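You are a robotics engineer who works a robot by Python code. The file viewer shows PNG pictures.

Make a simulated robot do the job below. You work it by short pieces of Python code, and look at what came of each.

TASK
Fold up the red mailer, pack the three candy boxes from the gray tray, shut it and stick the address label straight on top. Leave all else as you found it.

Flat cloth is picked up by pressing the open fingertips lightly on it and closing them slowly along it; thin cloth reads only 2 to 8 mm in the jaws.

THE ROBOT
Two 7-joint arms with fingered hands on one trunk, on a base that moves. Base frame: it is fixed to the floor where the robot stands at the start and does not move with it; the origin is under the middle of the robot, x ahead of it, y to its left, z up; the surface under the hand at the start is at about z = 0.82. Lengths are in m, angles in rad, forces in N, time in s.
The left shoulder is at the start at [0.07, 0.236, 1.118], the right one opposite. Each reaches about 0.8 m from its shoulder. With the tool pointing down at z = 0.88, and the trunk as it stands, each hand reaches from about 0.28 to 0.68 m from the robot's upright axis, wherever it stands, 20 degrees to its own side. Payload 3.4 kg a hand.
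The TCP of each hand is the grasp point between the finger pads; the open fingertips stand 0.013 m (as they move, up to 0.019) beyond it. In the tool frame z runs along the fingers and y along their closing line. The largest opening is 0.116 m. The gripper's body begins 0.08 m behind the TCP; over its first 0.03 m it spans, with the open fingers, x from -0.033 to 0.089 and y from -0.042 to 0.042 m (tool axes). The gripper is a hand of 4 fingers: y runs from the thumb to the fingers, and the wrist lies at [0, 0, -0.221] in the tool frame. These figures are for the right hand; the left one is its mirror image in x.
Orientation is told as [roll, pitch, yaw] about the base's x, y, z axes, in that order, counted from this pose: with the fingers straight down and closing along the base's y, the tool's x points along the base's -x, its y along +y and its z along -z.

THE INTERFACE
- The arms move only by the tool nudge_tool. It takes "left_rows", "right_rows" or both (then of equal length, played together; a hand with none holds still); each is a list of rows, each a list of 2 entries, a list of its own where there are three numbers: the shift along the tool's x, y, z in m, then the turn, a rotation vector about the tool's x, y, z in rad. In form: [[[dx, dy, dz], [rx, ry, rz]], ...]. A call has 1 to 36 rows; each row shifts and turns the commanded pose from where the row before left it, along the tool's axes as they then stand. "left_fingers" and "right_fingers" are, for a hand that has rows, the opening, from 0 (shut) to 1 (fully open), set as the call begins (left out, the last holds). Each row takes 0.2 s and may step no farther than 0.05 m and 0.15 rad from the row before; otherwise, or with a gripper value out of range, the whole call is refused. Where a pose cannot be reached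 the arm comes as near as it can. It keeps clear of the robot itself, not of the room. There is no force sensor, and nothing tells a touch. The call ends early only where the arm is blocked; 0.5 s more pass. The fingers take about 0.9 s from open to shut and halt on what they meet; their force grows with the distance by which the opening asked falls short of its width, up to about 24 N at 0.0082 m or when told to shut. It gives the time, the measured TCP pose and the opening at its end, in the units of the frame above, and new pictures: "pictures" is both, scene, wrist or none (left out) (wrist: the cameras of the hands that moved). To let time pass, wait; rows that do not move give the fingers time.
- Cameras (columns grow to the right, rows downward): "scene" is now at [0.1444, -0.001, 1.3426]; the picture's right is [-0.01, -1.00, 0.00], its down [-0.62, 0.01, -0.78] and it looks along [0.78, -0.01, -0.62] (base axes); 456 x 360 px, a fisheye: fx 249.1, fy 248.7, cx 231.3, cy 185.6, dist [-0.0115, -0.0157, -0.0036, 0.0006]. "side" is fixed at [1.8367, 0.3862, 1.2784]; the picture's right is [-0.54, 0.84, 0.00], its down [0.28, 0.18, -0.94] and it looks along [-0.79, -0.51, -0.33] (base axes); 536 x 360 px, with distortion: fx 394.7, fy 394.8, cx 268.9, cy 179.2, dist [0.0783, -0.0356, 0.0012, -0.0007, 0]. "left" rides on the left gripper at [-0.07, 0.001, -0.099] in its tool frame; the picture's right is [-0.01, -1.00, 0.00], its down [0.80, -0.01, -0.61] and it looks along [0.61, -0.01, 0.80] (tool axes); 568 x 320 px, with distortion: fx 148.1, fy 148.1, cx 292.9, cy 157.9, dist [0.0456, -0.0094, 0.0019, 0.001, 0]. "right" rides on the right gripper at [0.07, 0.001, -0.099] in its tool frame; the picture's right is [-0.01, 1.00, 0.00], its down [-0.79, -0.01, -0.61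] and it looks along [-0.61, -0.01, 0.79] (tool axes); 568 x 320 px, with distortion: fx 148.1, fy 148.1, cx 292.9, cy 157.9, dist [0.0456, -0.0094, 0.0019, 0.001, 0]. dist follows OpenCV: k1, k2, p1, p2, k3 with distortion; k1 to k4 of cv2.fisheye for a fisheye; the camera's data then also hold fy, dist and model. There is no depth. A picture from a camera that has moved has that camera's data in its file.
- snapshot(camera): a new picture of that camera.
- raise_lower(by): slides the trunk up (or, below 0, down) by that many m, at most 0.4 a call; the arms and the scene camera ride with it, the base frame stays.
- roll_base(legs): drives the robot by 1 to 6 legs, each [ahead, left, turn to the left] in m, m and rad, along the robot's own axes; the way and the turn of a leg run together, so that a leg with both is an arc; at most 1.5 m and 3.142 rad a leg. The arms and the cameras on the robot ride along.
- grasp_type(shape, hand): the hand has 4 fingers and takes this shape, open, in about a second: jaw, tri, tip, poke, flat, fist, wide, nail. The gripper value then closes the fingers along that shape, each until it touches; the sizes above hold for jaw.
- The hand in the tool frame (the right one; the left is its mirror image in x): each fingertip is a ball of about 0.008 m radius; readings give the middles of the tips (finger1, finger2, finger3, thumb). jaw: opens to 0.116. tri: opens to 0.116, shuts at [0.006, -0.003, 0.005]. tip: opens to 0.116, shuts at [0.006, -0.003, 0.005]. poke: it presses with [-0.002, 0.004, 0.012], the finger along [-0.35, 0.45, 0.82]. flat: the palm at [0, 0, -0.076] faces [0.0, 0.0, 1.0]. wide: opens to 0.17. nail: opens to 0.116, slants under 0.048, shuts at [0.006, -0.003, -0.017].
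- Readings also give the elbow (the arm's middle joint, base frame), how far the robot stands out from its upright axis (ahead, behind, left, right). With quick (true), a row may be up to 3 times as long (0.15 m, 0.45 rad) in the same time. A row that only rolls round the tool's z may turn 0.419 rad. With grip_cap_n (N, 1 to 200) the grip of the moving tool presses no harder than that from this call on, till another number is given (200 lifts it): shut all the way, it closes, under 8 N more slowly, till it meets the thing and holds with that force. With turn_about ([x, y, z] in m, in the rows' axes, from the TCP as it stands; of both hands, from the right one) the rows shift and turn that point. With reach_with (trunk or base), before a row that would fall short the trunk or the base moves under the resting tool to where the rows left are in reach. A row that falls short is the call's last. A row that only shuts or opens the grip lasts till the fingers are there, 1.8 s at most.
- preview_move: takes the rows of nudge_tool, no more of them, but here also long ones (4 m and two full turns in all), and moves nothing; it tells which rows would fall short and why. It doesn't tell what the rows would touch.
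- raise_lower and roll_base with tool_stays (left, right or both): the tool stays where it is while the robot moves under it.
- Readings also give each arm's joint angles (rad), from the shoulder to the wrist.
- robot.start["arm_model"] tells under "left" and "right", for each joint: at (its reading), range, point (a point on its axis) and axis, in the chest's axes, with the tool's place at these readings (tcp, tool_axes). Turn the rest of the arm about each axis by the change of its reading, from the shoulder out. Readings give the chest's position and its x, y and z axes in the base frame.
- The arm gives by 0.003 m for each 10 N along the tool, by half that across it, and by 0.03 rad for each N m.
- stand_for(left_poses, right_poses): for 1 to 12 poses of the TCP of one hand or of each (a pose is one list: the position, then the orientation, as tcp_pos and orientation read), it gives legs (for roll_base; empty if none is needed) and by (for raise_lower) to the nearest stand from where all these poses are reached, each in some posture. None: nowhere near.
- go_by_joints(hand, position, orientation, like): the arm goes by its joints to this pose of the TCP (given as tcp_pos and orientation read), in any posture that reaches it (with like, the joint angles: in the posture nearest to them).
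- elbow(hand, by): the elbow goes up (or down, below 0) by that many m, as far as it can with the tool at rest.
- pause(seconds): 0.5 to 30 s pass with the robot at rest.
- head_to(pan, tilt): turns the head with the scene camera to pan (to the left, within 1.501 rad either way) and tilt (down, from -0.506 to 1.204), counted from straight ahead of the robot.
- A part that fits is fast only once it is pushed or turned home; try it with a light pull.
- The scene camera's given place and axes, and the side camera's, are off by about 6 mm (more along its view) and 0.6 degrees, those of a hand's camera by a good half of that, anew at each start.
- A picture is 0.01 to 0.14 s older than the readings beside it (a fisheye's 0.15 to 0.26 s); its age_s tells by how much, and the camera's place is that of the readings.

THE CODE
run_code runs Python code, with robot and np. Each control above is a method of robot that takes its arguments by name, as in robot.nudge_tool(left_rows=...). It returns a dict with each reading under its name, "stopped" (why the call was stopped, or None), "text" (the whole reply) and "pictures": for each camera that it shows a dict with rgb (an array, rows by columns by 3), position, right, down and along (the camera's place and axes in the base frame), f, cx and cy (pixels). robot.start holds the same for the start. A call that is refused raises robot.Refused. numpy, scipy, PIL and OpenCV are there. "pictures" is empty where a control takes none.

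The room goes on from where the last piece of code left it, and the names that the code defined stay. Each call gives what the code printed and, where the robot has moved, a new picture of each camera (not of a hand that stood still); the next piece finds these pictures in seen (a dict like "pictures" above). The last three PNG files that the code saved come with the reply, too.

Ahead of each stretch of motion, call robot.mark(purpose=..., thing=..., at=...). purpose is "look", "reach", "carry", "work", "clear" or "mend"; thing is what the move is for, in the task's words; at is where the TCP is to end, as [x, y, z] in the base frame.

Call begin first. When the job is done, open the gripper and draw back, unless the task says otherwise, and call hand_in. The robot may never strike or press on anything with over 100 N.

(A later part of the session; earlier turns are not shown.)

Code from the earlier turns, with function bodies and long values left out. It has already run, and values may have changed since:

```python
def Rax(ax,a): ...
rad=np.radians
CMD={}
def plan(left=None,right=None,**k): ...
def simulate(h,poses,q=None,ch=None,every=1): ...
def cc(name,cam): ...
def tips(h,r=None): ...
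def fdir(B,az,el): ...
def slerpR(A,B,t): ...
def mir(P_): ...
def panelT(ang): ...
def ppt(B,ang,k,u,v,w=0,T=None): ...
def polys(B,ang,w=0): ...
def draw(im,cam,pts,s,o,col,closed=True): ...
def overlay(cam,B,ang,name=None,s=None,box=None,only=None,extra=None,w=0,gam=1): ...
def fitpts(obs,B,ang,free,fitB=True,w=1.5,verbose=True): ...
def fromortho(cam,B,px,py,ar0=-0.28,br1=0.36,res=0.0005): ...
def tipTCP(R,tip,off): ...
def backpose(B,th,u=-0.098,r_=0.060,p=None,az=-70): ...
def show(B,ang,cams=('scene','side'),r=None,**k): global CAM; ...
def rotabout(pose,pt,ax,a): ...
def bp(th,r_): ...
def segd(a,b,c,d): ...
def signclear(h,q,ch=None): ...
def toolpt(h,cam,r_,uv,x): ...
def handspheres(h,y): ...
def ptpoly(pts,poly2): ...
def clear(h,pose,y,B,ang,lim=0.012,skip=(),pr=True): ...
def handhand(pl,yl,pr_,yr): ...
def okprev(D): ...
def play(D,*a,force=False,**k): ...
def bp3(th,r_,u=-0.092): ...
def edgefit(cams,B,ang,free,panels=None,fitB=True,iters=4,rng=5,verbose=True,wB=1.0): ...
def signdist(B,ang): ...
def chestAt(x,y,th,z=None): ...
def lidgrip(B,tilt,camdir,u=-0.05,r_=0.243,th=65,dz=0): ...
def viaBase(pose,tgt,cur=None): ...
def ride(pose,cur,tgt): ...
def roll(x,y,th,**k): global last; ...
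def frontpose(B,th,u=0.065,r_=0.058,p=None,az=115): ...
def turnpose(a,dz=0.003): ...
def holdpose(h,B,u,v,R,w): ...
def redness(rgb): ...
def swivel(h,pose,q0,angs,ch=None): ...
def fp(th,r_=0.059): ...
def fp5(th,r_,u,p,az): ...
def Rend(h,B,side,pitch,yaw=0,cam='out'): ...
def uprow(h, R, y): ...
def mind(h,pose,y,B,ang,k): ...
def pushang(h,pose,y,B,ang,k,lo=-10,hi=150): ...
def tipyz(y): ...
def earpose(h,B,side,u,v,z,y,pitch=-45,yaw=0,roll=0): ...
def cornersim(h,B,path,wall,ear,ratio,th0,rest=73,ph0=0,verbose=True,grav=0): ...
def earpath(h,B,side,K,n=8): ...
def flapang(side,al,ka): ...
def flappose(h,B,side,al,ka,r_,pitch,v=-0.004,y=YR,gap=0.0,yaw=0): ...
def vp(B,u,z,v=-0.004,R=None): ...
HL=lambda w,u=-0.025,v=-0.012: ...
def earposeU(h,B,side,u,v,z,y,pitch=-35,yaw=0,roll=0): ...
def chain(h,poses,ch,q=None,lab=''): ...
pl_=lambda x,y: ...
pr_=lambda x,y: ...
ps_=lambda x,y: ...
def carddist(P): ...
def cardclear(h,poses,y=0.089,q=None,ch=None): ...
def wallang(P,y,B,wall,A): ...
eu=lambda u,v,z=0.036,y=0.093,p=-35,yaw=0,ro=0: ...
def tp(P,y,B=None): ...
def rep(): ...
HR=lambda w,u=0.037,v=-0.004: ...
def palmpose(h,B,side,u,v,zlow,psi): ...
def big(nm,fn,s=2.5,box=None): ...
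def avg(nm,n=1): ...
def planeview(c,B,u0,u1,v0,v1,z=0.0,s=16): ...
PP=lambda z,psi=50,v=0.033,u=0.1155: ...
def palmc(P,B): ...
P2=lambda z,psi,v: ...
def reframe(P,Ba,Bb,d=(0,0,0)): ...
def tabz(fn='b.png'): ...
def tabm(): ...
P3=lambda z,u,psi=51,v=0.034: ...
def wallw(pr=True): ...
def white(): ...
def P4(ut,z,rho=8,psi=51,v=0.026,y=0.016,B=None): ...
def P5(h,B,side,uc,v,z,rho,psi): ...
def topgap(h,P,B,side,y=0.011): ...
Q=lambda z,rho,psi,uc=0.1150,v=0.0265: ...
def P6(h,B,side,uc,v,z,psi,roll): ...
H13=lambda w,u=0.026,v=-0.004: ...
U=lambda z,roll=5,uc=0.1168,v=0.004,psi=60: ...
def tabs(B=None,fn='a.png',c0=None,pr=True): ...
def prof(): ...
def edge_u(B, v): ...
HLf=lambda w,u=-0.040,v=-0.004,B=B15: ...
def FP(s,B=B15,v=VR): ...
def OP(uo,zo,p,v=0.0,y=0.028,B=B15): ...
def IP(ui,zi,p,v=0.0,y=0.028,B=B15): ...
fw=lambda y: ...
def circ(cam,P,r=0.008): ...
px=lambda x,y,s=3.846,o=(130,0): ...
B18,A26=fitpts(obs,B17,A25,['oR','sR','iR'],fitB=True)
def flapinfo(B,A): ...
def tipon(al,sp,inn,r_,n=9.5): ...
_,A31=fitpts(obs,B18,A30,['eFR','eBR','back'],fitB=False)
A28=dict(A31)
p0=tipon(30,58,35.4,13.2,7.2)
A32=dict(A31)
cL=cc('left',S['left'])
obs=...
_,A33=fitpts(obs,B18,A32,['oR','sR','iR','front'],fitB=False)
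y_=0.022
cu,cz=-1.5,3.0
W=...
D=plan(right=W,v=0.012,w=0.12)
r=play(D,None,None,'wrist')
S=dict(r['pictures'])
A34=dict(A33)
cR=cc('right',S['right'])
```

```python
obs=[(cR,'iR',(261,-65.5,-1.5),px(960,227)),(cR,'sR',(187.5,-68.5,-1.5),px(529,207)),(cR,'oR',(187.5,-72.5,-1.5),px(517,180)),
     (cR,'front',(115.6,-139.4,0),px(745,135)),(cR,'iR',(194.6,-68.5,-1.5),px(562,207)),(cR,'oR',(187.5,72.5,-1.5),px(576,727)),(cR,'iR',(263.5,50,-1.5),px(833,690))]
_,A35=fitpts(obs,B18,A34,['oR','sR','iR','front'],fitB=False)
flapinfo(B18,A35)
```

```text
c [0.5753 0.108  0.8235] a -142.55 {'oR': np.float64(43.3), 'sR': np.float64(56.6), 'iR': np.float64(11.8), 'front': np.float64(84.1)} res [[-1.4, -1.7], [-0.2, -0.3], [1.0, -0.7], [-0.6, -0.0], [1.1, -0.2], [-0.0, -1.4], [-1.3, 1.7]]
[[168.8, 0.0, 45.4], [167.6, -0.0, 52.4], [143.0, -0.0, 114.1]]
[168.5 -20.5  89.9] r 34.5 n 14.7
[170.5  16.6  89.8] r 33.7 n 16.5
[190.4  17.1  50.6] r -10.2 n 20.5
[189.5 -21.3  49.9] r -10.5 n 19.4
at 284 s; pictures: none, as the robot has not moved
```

```python
y_=0.034
W=[OP(182+cu,36+cz,-24,0,y_,B18),OP(166+cu,34+cz,-22,0,y_,B18),OP(155+cu,41+cz,-27,0,y_,B18),OP(143.5+cu,48+cz,-39,0,y_,B18),OP(131+cu,52+cz,-55,0,y_,B18)]
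D=plan(right=W,v=0.012,w=0.12)
print(len(D['right']),cardclear('right',D['right'],y_)); simulate('right',D['right'],every=3)
for p in W: clear('right',p,y_,B18,A35,skip=('oR','sR','iR'))
robot.mark(purpose='work',thing='red mailer: right side wall',at=[float(x) for x in D['right'][-1][0]])
r=play(D,None,fw(y_),'wrist')
S=dict(r['pictures'])
A36=dict(A35); A36.update(oR=88,sR=60,iR=17,eFR=90,eBR=90)
cR=cc('right',S['right']); overlay(cR,B18,A36,'a.png',box=(130,0,460,260),only=('oR','sR','iR','front','floor','back'),extra=[circ(cR,p) for p in tips('right')]);
flapinfo(B18,A36)
S['left']=robot.snapshot(camera='left')['pictures']['left']; big('left','b.png',2)
```

```text
9 [120, 118, 116, 109, 99, 90, 83, 83, 86]
0 [ 0.434 -0.     0.897] q [ 0.41  0.6  -0.58  1.55  1.75 -1.14 -1.29] elb [0.005 0.017 1.003] wr [ 0.276 -0.121  0.995] e 0.0000 0.000
3 [0.461 0.02  0.898] q [ 0.44  0.53 -0.62  1.55  1.69 -1.1  -1.24] elb [0.023 0.021 0.998] wr [ 0.303 -0.101  0.995] e 0.0000 0.000
6 [0.483 0.038 0.903] q [ 0.65  0.49 -0.81  1.63  1.34 -1.2  -0.82] elb [ 0.062 -0.002  1.02 ] wr [ 0.359 -0.057  1.06 ] e 0.0000 0.000
8 [0.493 0.045 0.901] q [ 0.76  0.41 -0.9   1.61  1.21 -1.31 -0.67] elb [ 0.092 -0.007  1.033] wr [ 0.392 -0.032  1.083] e 0.0000 0.000
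   right 
   right 
   right 
   right eBR: tipb- 9 | eFR: tipc- 9
   right eBR: tipb- -4, distb- 2 | eFR: tipc- -4, distc- 2
right [0.4925 0.0445 0.8988] rpy [ 0.617  0.005 -0.92 ] err mm [-0.3 -0.3 -2.4] rad [ 0.008 -0.002 -0.003] w 0.0527 q [0.75, 0.435, -0.915, 1.625, 1.22, -1.29, -0.674] elb [0.0879, -0.0065, 1.0306]
t 286.3 stopped None base [0.1723, 0.4016, -0.863] chest [0.1736, 0.4007, 1.2125]
a.png box (130, 0, 460, 260) s 3.846
[[121.5, -0.0, 66.9], [115.5, -0.0, 70.6], [51.3, 0.0, 87.8]]
[ 74.5 -19.1  91.6] r 45.0 n 9.6
[74.5 19.7 91.6] r 45.0 n 9.7
[129.8  19.4  52. ] r -18.7 n -14.3
[130.1 -18.7  52.9] r -18.7 n -13.3
at 286 s; pictures: scene, right, side, a.png, b.png
```

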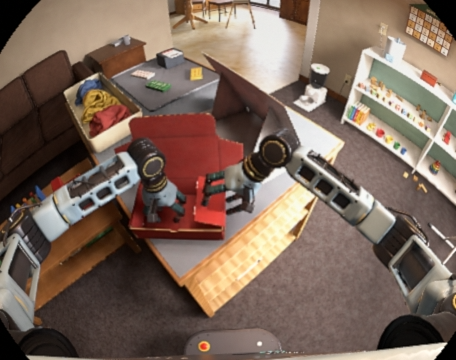

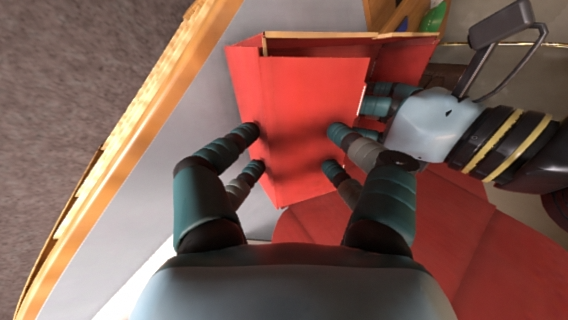

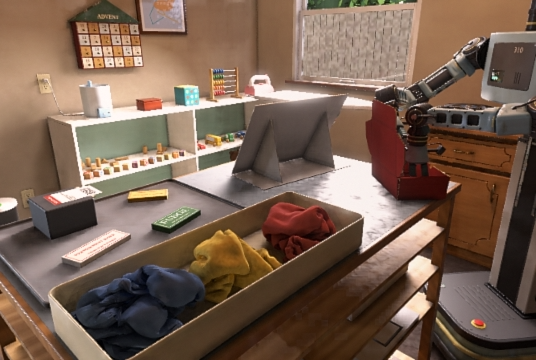

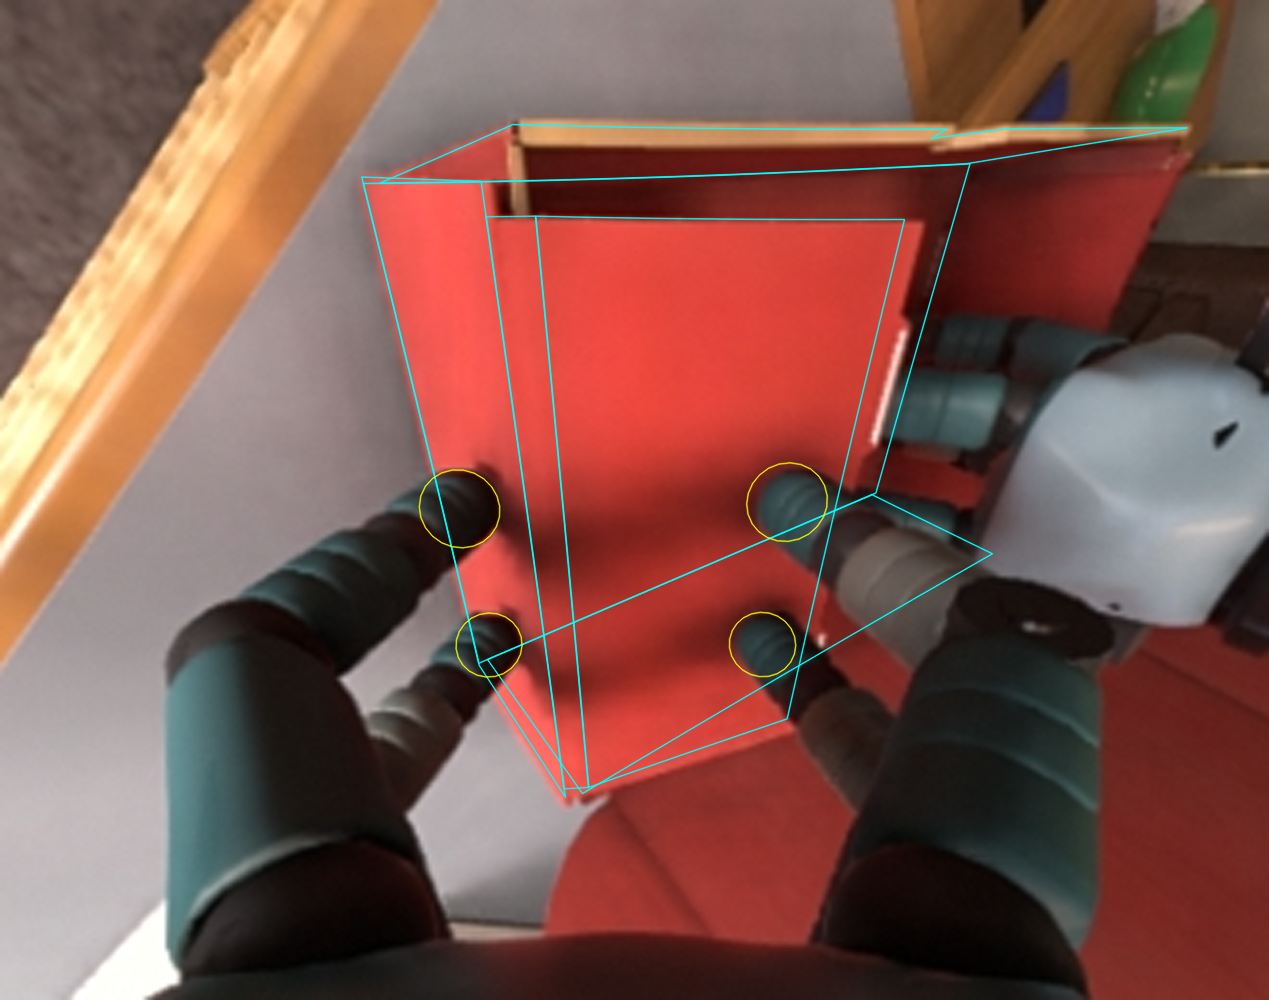

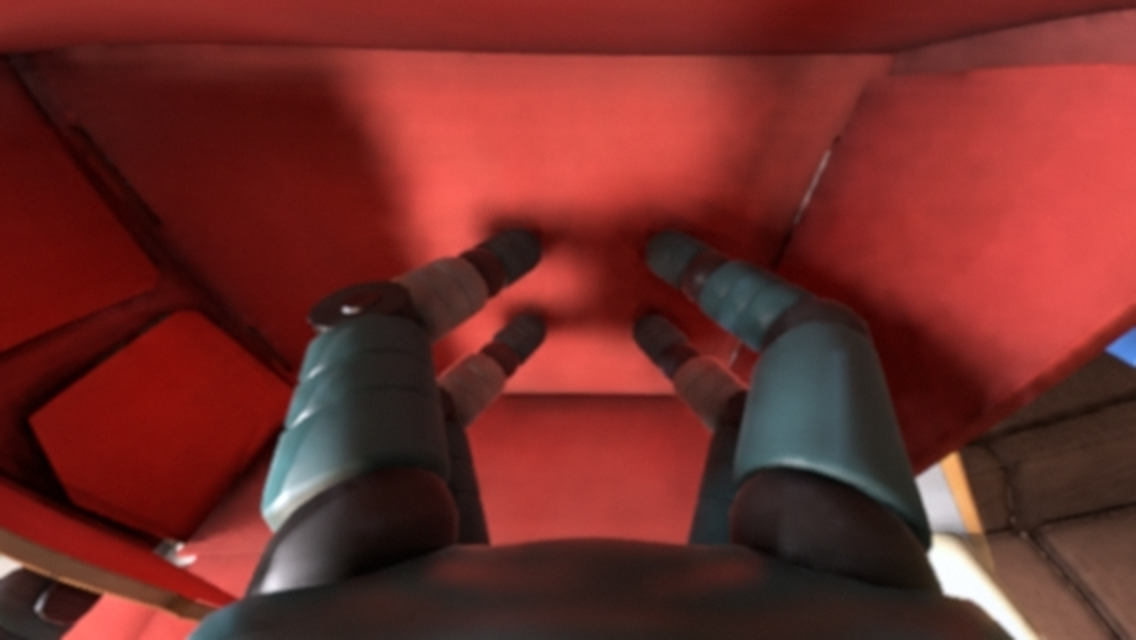

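```python
y_=0.034
W=[OP(130.5,56,-72,0,y_,B18),OP(132,55,-90,0,y_,B18),OP(136,45,-90,0,y_,B18)]
D=plan(right=W,v=0.012,w=0.13)
print(len(D['right']),[handhand(CMD['left'],0.028,p,y_)[0] for p in D['right']])
robot.mark(purpose='work',thing='red mailer: right inner wall',at=[float(x) for x in D['right'][-1][0]])
r=play(D,None,None,'wrist')
S=dict(r['pictures'])
A37=dict(A36); A37.update(oR=88,sR=85,iR=50)
cR=cc('right',S['right']); overlay(cR,B18,A37,'a.png',box=(130,0,460,260),only=('oR','sR','iR','front','floor','back'),extra=[circ(cR,p) for p in tips('right')]);
flapinfo(B18,A37)
S['left']=robot.snapshot(camera='left')['pictures']['left']; big('left','b.png',2)
```

```text
7 [0.05, 0.044, 0.039, 0.035, 0.031, 0.027, 0.026]
right [0.4941 0.0458 0.8695] rpy [ 0.01  -0.002 -0.921] err mm [-0.2 -0.2 -3. ] rad [ 0.004 -0.009 -0.004] w 0.0514 q [1.019, 0.117, -1.211, 1.318, 0.969, -1.667, -0.45] elb [0.1887, 0.0091, 1.0715]
t 288.3 stopped None base [0.1723, 0.4016, -0.863] chest [0.1746, 0.4013, 1.2114]
a.png box (130, 0, 460, 260) s 3.846
[[121.5, -0.0, 66.9], [114.4, -0.0, 67.7], [65.9, -0.0, 22.4]]
[ 68.5 -19.1  42.3] r 50.9 n 12.7
[68.4 19.2 41.3] r 51.7 n 12.1
[136.5  19.4  41.5] r 1.8 n -34.2
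[135.9 -17.9  41. ] r 2.5 n -34.2
at 288 s; pictures: scene, right, side, a.png, b.png
```

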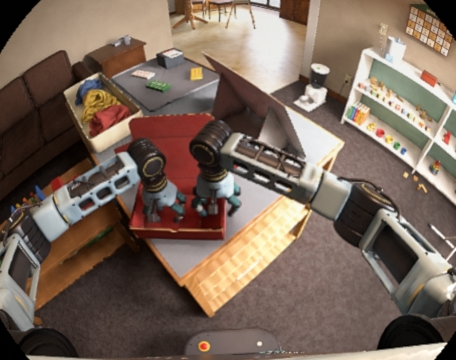

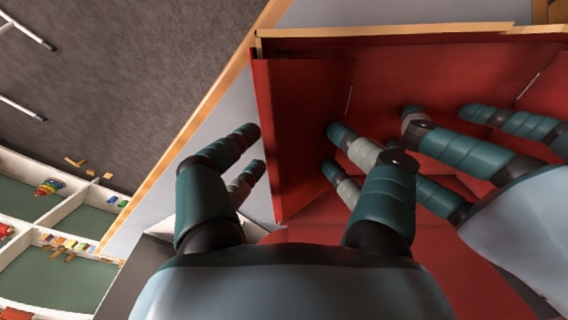

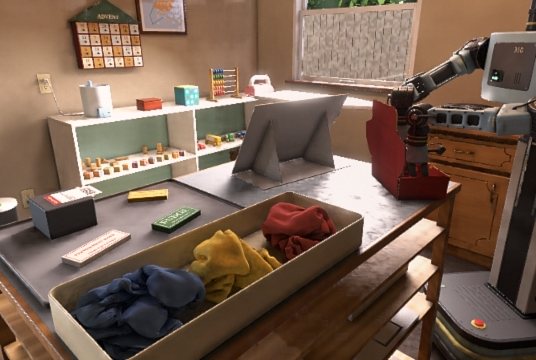

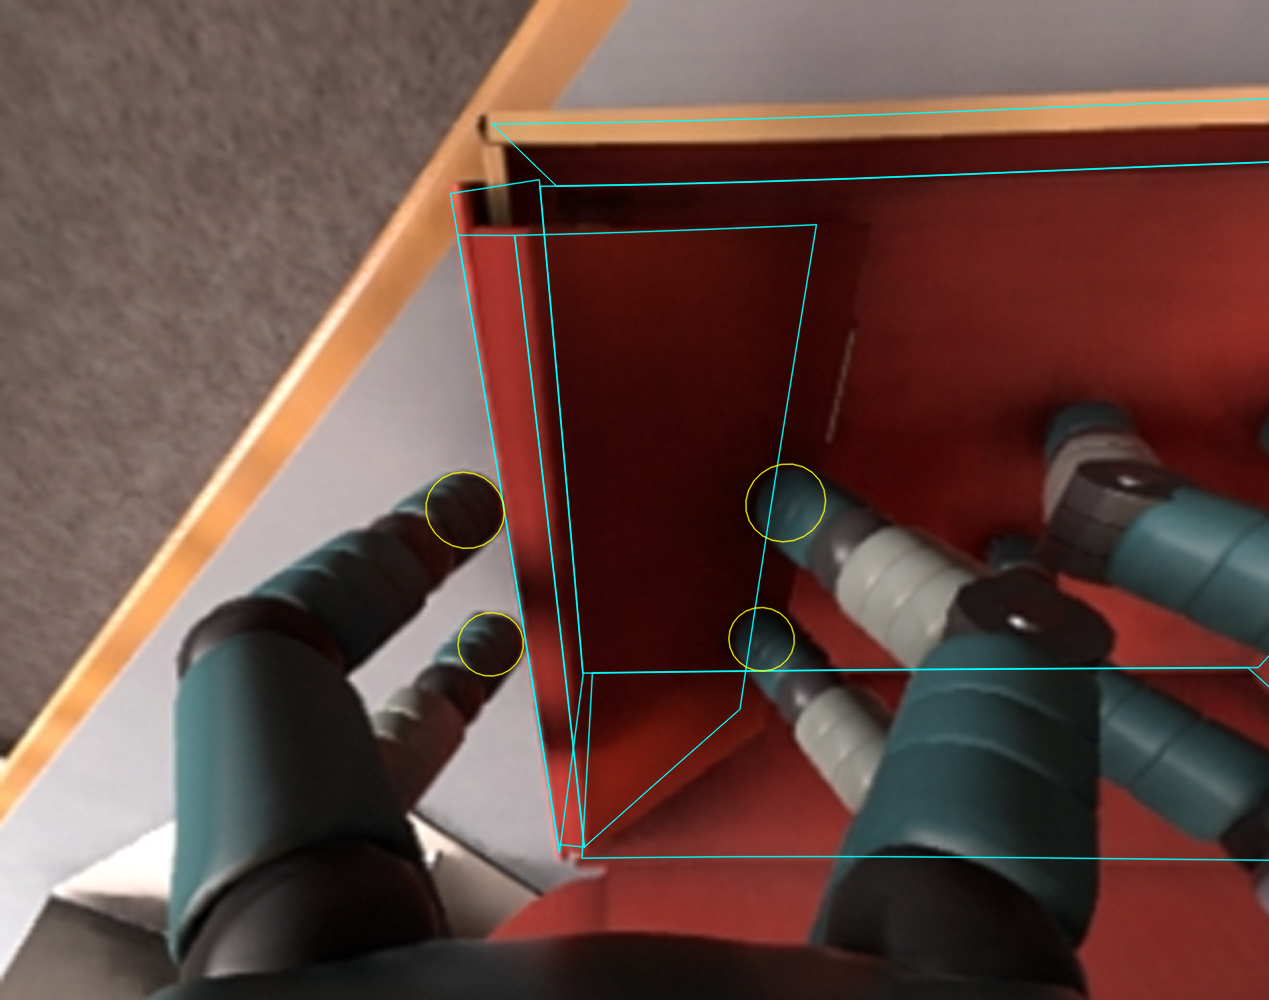

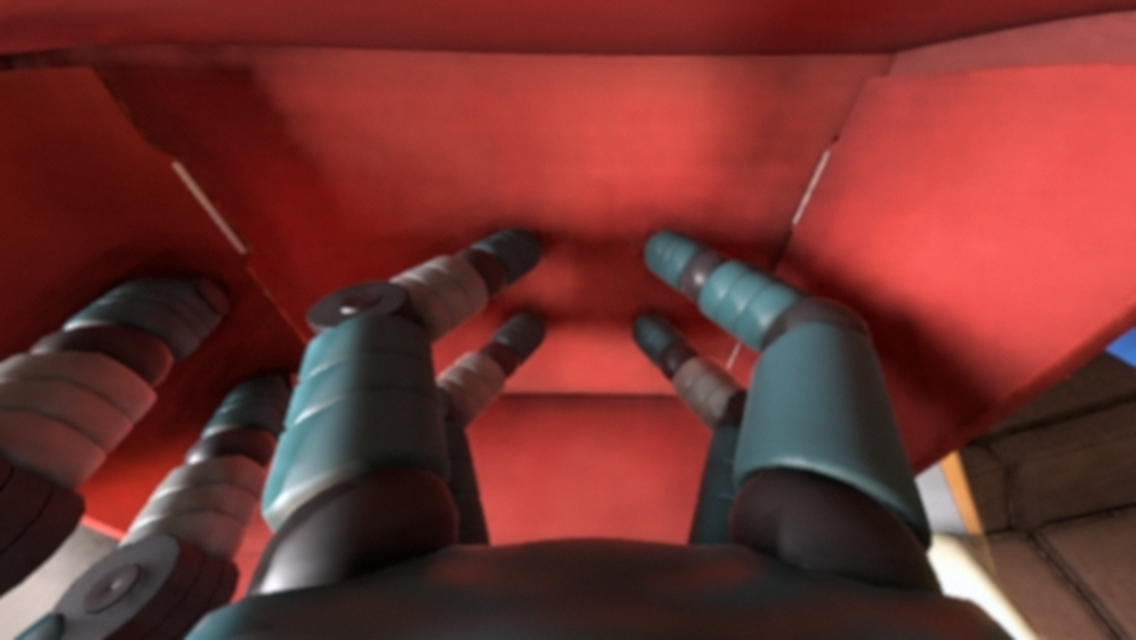

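```python
A38=dict(A37); A38.update(oR=90,sR=85,iR=95,front=84.5,back=84)
for v in (-0.012,-0.004,0.004):
    for z,yy in ((0.05,0.022),(0.036,0.010)):
        print(v,z,yy,end=' '); clear('right',P6('right',B18,1,0.1168 if yy<0.015 else 0.110,v,z,60,0),yy,B18,A38,skip=('sR','eFR','eBR'))
W=[P6('right',B18,1,0.107,-0.014,0.044,20,0),P6('right',B18,1,0.110,-0.006,0.048,40,0),P6('right',B18,1,0.111,0.0,0.053,60,0)]
D=plan(right=W,v=0.02,w=0.13)
print(len(D['right']),[handhand(CMD['left'],0.028,p,0.024)[0] for p in D['right']]); simulate('right',D['right'],every=2); print(okprev(D))
```

```text
-0.012 0.05 0.022    right front: proxc+ 5 | oR: tipc- 3, distc- 7, tipb- 11 | iR: tipc- 10
-0.012 0.036 0.01    right front: proxc+ -7, palm 6 | oR: tipc- -2, tipb- -2, distc- 2, tipc+ 3 | iR: tipc+ -4, tipb+ -4, distc+ -0, distb+ 1
-0.004 0.05 0.022    right front: proxc+ 9 | oR: tipc- 3, distc- 7, tipb- 11 | iR: tipc- 10
-0.004 0.036 0.01    right front: proxc+ -3, palm 2 | oR: tipc- -2, tipb- -2, distc- 2, tipc+ 3 | iR: tipc+ -4, tipb+ -4, distc+ -0, distb+ 1
0.004 0.05 0.022    right oR: tipc- 3, distc- 7, tipb- 11 | iR: tipc- 10
0.004 0.036 0.01    right front: palm 1, proxc+ 1 | oR: tipc- -2, tipb- -2, palm 1, distc- 2 | iR: tipc+ -4, tipb+ -4, distc+ -0, distb+ 1
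10 [0.03, 0.031, 0.032, 0.033, 0.034, 0.035, 0.035, 0.035, 0.034, 0.034]
0 [0.494 0.045 0.873] q [ 1.03  0.13 -1.22  1.37  0.93 -1.66 -0.42] elb [0.185 0.008 1.074] wr [0.486 0.055 1.094] e 0.0000 0.000
2 [0.492 0.042 0.876] q [ 1.    0.22 -1.3   1.59  0.73 -1.61 -0.28] elb [ 0.164 -0.002  1.067] wr [0.453 0.092 1.088] e 0.0000 0.000
4 [0.492 0.038 0.881] q [ 0.98  0.27 -1.4   1.74  0.5  -1.58 -0.15] elb [ 0.15  -0.007  1.062] wr [0.425 0.126 1.073] e 0.0000 0.000
6 [0.492 0.036 0.887] q [ 0.97  0.3  -1.52  1.83  0.23 -1.58 -0.02] elb [ 0.142 -0.007  1.057] wr [0.4   0.156 1.048] e 0.0000 0.000
8 [0.491 0.035 0.893] q [ 0.96  0.3  -1.65  1.86 -0.05 -1.61  0.1 ] elb [ 0.14  -0.004  1.051] wr [0.379 0.182 1.015] e 0.0000 0.000
9 [0.491 0.035 0.894] q [ 0.95  0.29 -1.68  1.85 -0.12 -1.61  0.13] elb [ 0.14  -0.003  1.049] wr [0.375 0.187 1.005] e 0.0000 0.000
True
at 288 s; pictures: scene, side
```

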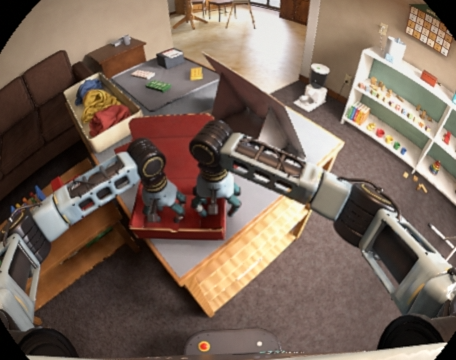

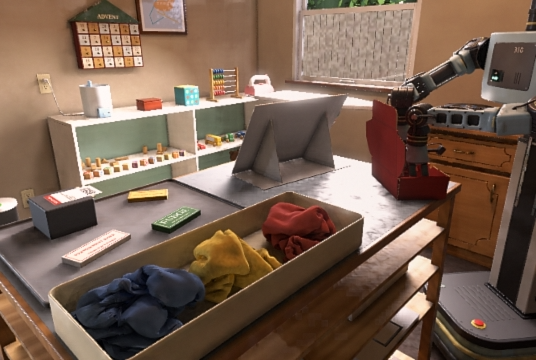

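```python
W=[P6('right',B18,1,0.107,-0.012,0.043,20,0),P6('right',B18,1,0.108,-0.003,0.047,42,0),P6('right',B18,1,0.109,0.004,0.055,60,0)]
D=plan(right=W,v=0.02,w=0.14)
robot.mark(purpose='work',thing='red mailer: right inner wall',at=[float(x) for x in D['right'][-1][0]])
r=play(D,None,fw(0.027),'wrist')
print(np.round(B18.inv(np.array(tips('right')))*1000,1))
S=dict(r['pictures']); big('right','a.png',2)
S['left']=robot.snapshot(camera='left')['pictures']['left']; big('left','b.png',2)
```

```text
right [0.4943 0.0345 0.8941] rpy [ 0.022 -1.045 -0.933] err mm [-1.1  1.4 -2.4] rad [ 0.008 -0.007  0.003] w 0.0379 q [0.97, 0.284, -1.703, 1.836, -0.103, -1.6, 0.162] elb [0.1443, 0.0005, 1.0533]
t 290.8 stopped None base [0.1723, 0.4016, -0.863] chest [0.1733, 0.4021, 1.2135]
[[ 80.4   3.4  51.2]
 [ 81.7  22.7  85.1]
 [137.3  23.   85.5]
 [135.7   4.7  52.1]]
at 291 s; pictures: scene, right, side, a.png, b.png
```

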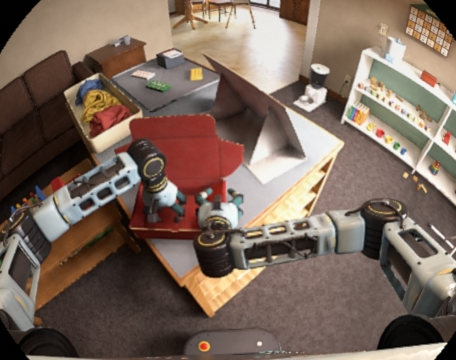

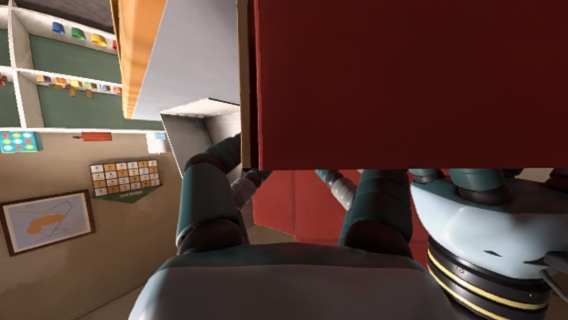

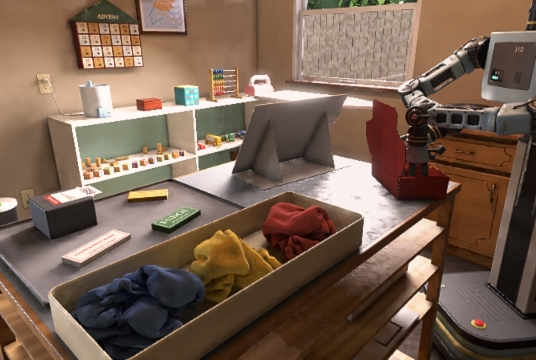

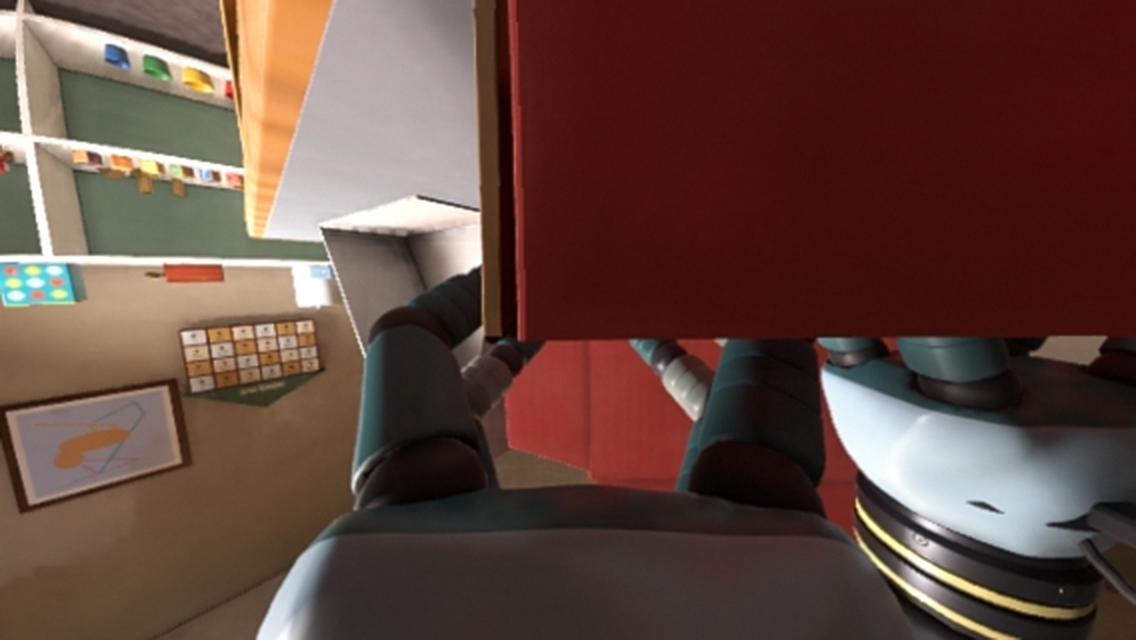

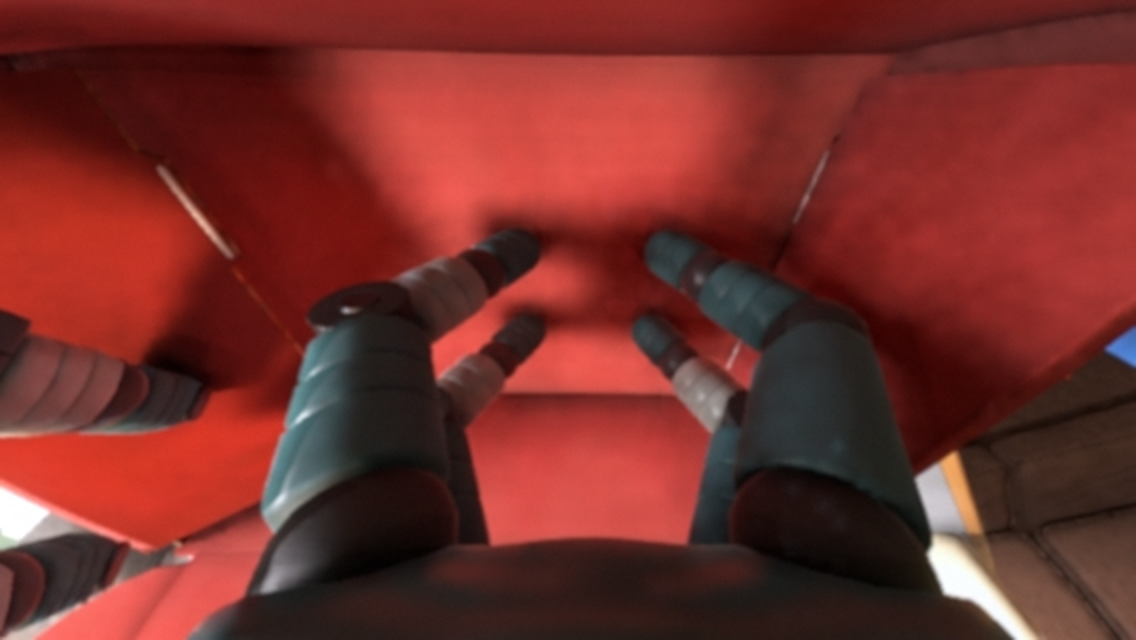

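```python
P=P6('right',B18,1,0.1168,0.004,0.055,60,0)
r=play({'right':[P]*4},None,0.0,'wrist',grip_cap_n=7)
print(np.round(B18.inv(np.array(tips('right')))*1000,1))
S=dict(r['pictures']); big('right','a.png',2)
S['left']=robot.snapshot(camera='left')['pictures']['left']; big('left','b.png',2)
```

```text
right [0.4875 0.029  0.8935] rpy [ 0.019 -1.04  -0.934] err mm [-1.7  0.7 -3. ] rad [ 0.011 -0.003 -0.   ] w 0.0143 q [0.97, 0.316, -1.703, 1.861, -0.106, -1.593, 0.162] elb [0.1393, -0.0069, 1.0554]
t 293.1 stopped None base [0.1723, 0.4016, -0.863] chest [0.1732, 0.4017, 1.2134]
[[ 87.6   3.5  51.6]
 [113.8  21.6  84.9]
 [126.1  22.1  84.7]
 [129.5   3.6  52.7]]
at 293 s; pictures: scene, right, side, a.png, b.png
```

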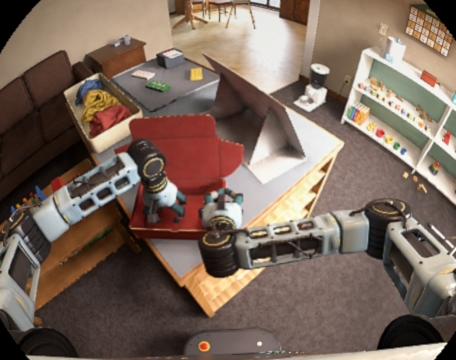

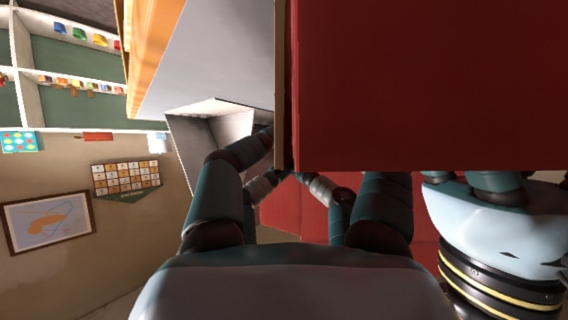

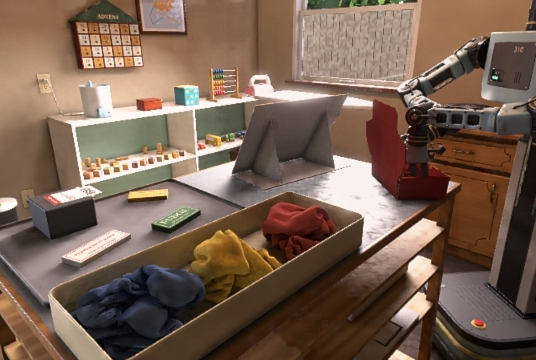

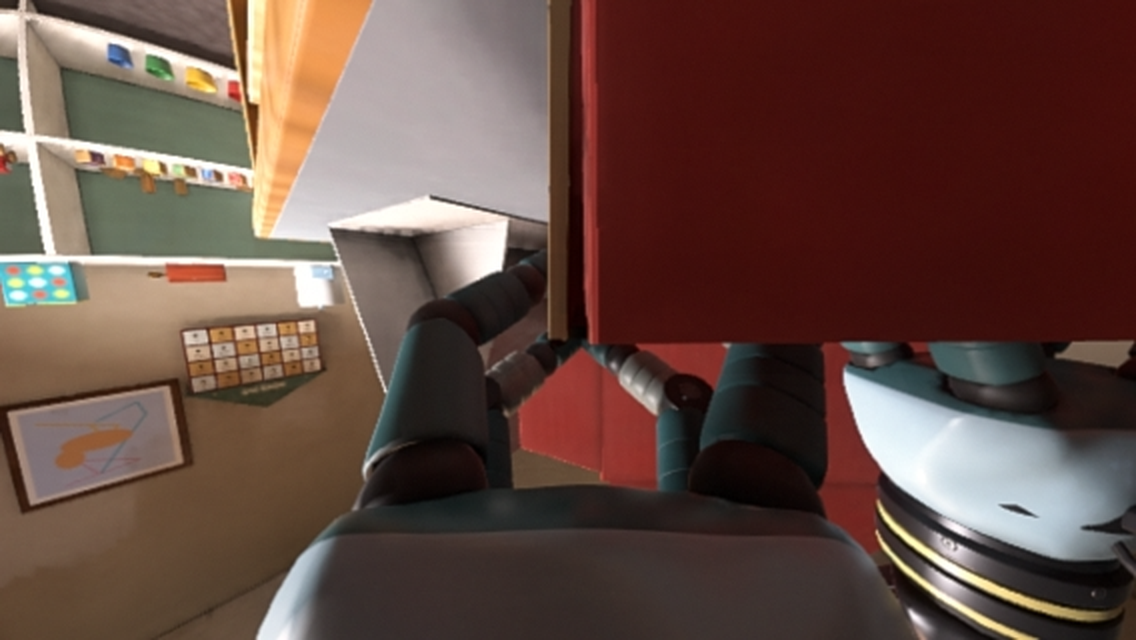

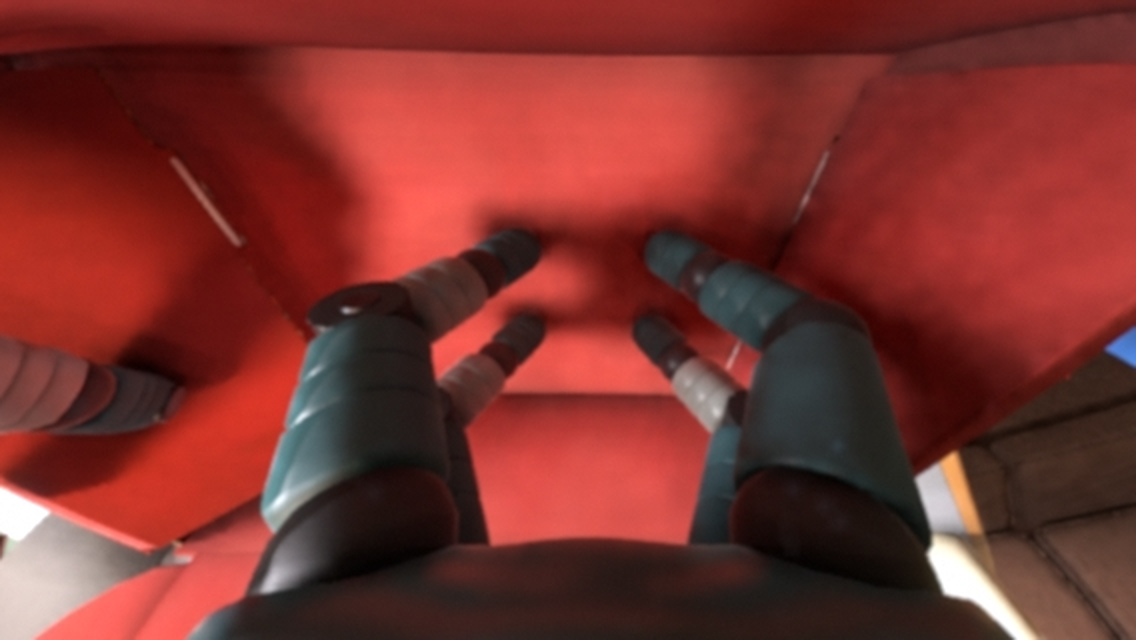

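```python
P=P6('right',B18,1,0.1150,0.004,0.052,60,0)
r=play({'right':[P]*4},None,0.0,'wrist',grip_cap_n=200)
print(np.round(B18.inv(np.array(tips('right')))*1000,1))
S=dict(r['pictures']); big('right','a.png',2)
S['left']=robot.snapshot(camera='left')['pictures']['left']; big('left','b.png',2)
```

```text
right [0.4882 0.026  0.8911] rpy [ 0.005 -1.046 -0.923] err mm [-2.4 -3.4 -2.4] rad [ 0.002 -0.001 -0.001] w 0.0099 q [0.969, 0.309, -1.707, 1.847, -0.112, -1.595, 0.162] elb [0.1389, -0.0078, 1.0518]
t 294.6 stopped None base [0.1723, 0.4015, -0.863] chest [0.1738, 0.4004, 1.2138]
[[100.5   4.5  49.7]
 [116.6  24.4  82.8]
 [126.7  24.5  82.4]
 [125.9   4.9  51. ]]
at 295 s; pictures: scene, right, side, a.png, b.png
```

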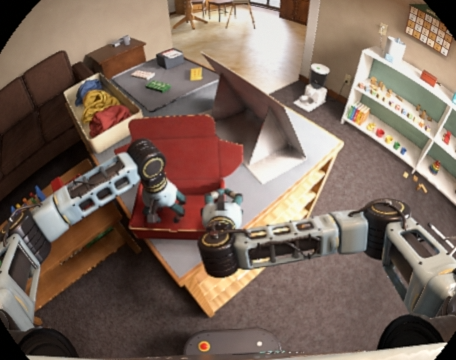

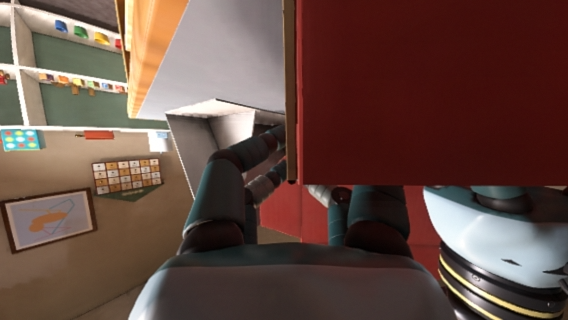

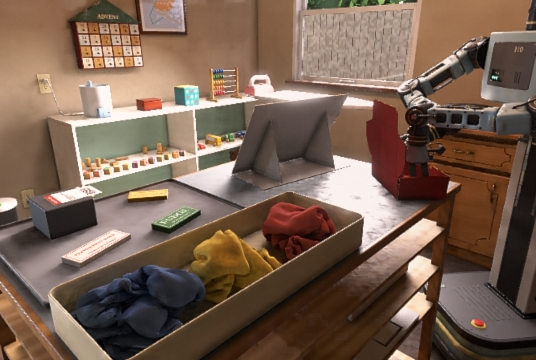

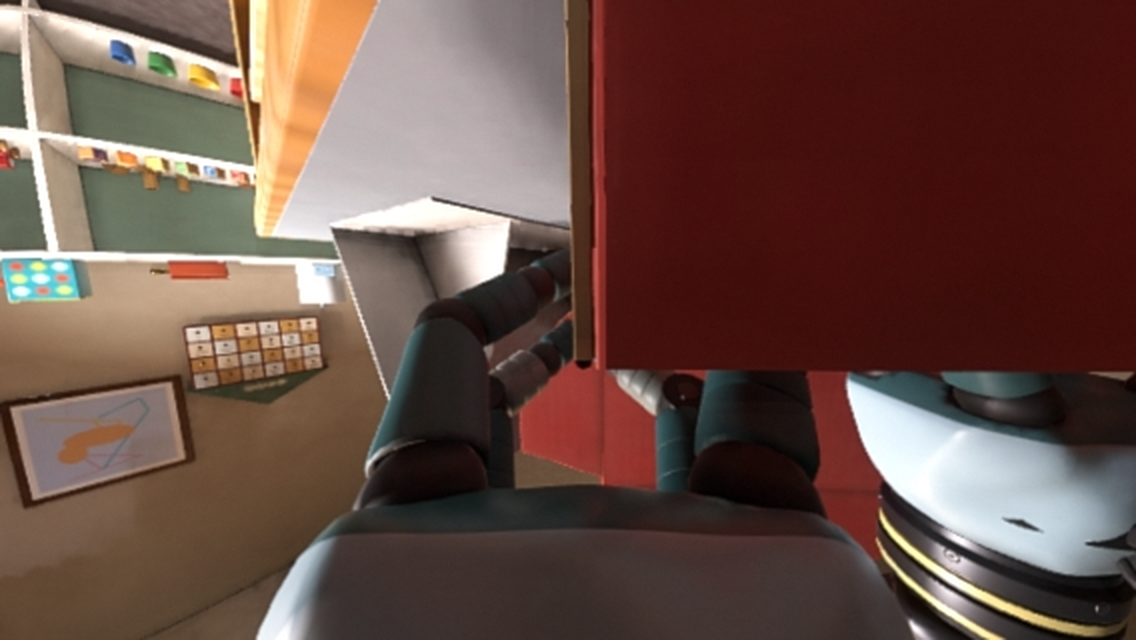

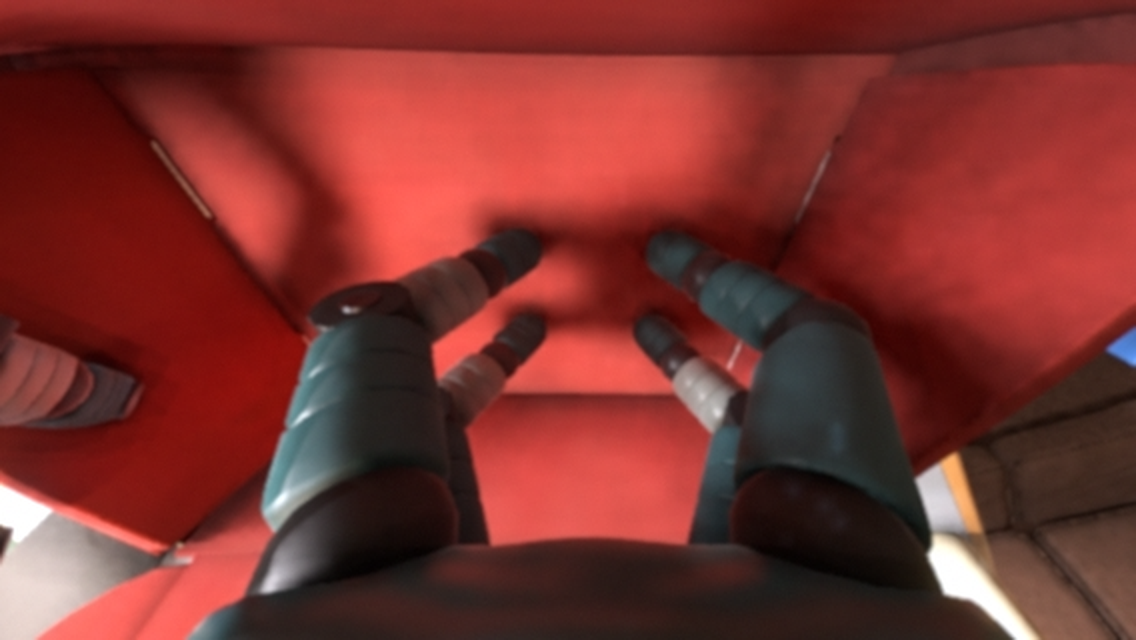

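```python
cL=cc('left',S['left']); cR=cc('right',S['right'])
p2=lambda x,y:(x/2,y/2)
obs=[(cL,'iR',(261,-65.5,-1.5),p2(90,68)),(cL,'iR',(194.6,68.5,-1.5),p2(160,556)),(cL,'iR',(263,-50,-1.5),p2(154,141)),(cL,'iR',(263,-26,-1.5),p2(211,217))]
_,A39=fitpts(obs,B18,A38,['sR','iR'],fitB=False)
flapinfo(B18,A39)
slot=lambda B,s,v0,v1:[B.p(s*a/1000,b/1000,0) for a,b in ((110.5,v0),(115.2,v0),(115.2,v1),(110.5,v1),(110.5,v0))]
overlay(cL,B18,A39,'b.png',box=(0,0,200,320),only=('floor','iR','sR'),extra=[slot(B18,1,-53,-23),slot(B18,1,23,53)],gam=0.7);
overlay(cR,B18,A39,'a.png',box=(200,0,450,260),only=('floor','iR','sR','oR','front'),gam=0.7);
```

```text
c [0.5753 0.108  0.8235] a -142.55 {'sR': np.float64(52.9), 'iR': np.float64(105.9)} res [[-1.0, 3.7], [3.2, -0.6], [-2.0, 1.2], [1.8, 4.6]]
[[119.1, -0.0, 66.9], [113.4, -0.0, 71.2], [89.4, -0.0, 9.3]]
[100.5   4.5  49.7] r 24.8 n 4.2
[116.6  24.4  82.8] r -12.0 n 1.2
[126.7  24.5  82.4] r -15.2 n -8.3
[125.9   4.9  51. ] r 14.3 n -19.0
b.png box (0, 0, 200, 320) s 3.125
a.png box (200, 0, 450, 260) s 3.846
at 295 s; pictures: b.png, a.png
```

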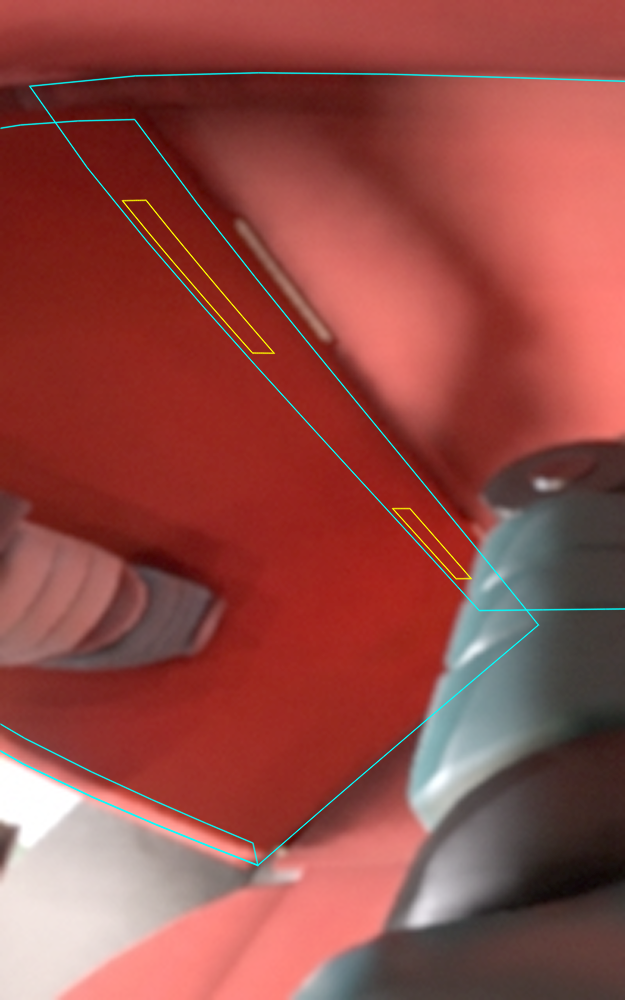

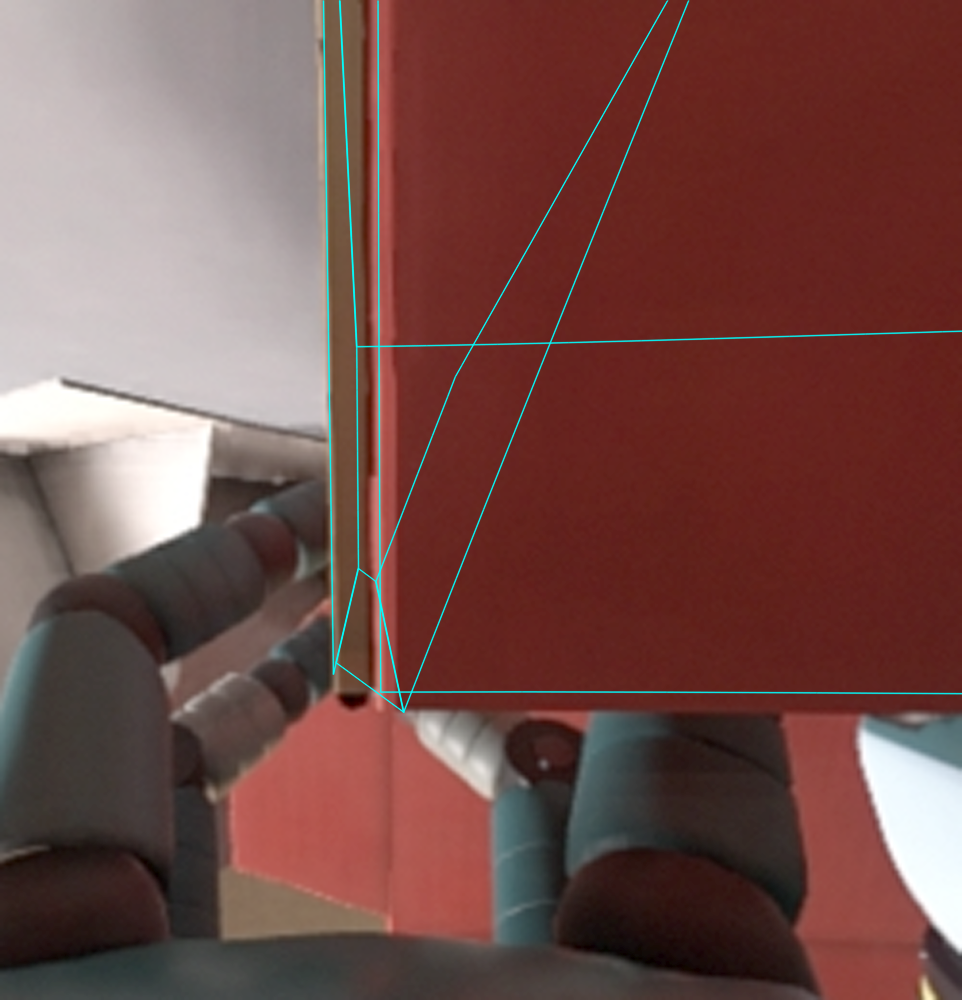

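```python
P0=P6('right',B18,1,0.1160,0.004,0.053,60,0)
piv=B18.p(0.127,0.004,0.053)
def rot(P,ax,a,piv): 
    Q=Rax(ax,rad(a)); return (piv+Q@(P[0]-piv),Q@P[1])
P1=rot(P0,B18.v,6,piv); P2=rot(P0,B18.v,12,piv)
print(B18.inv(P2[0]+P2[1]@np.array([0.019,0.013,0.004]))*1000,B18.inv(P2[0]+P2[1]@np.array([0.019,-0.013,0.004]))*1000)
clear('right',P2,0.012,B18,A39,skip=('sR','eFR','eBR'))
```

```text
[103.42050174   4.8660254   57.50080678] [128.85233936   4.8660254   52.09510282]
   right oR: tipc- -1, distc- 4, tipc+ 5, distc+ 8 | iR: tipc+ -6, distc+ -2, tipb+ 9, tipc- 11
at 295 s; pictures: none, as the robot has not moved
```

```python
r=play({'right':[P1,P2,P2]},None,0.0,'wrist')
print(np.round(B18.inv(np.array(tips('right')))*1000,1))
S=dict(r['pictures']); big('right','a.png',2)
S['left']=robot.snapshot(camera='left')['pictures']['left']; cL=cc('left',S['left'])
overlay(cL,B18,A38,'b.png',box=(0,0,300,320),only=('floor','iR','sR'),extra=[slot(B18,1,-53,-23),slot(B18,1,23,53)],gam=0.7);
```

```text
right [0.4839 0.024  0.8917] rpy [ 0.383 -1.009 -1.254] err mm [-2.7 -2.4 -4.6] rad [-0.002  0.01  -0.007] w 0.0094 q [0.925, 0.408, -1.676, 1.92, -0.178, -1.478, 0.305] elb [0.1094, -0.0158, 1.0481]
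t 295.5 stopped None base [0.1723, 0.4016, -0.863] chest [0.1743, 0.4002, 1.2136]
[[101.9   3.6  54.3]
 [124.4  23.4  83.5]
 [134.2  23.5  81.1]
 [126.4   3.2  51.3]]
b.png box (0, 0, 300, 320) s 3.125
at 295 s; pictures: scene, right, side, a.png, b.png
```

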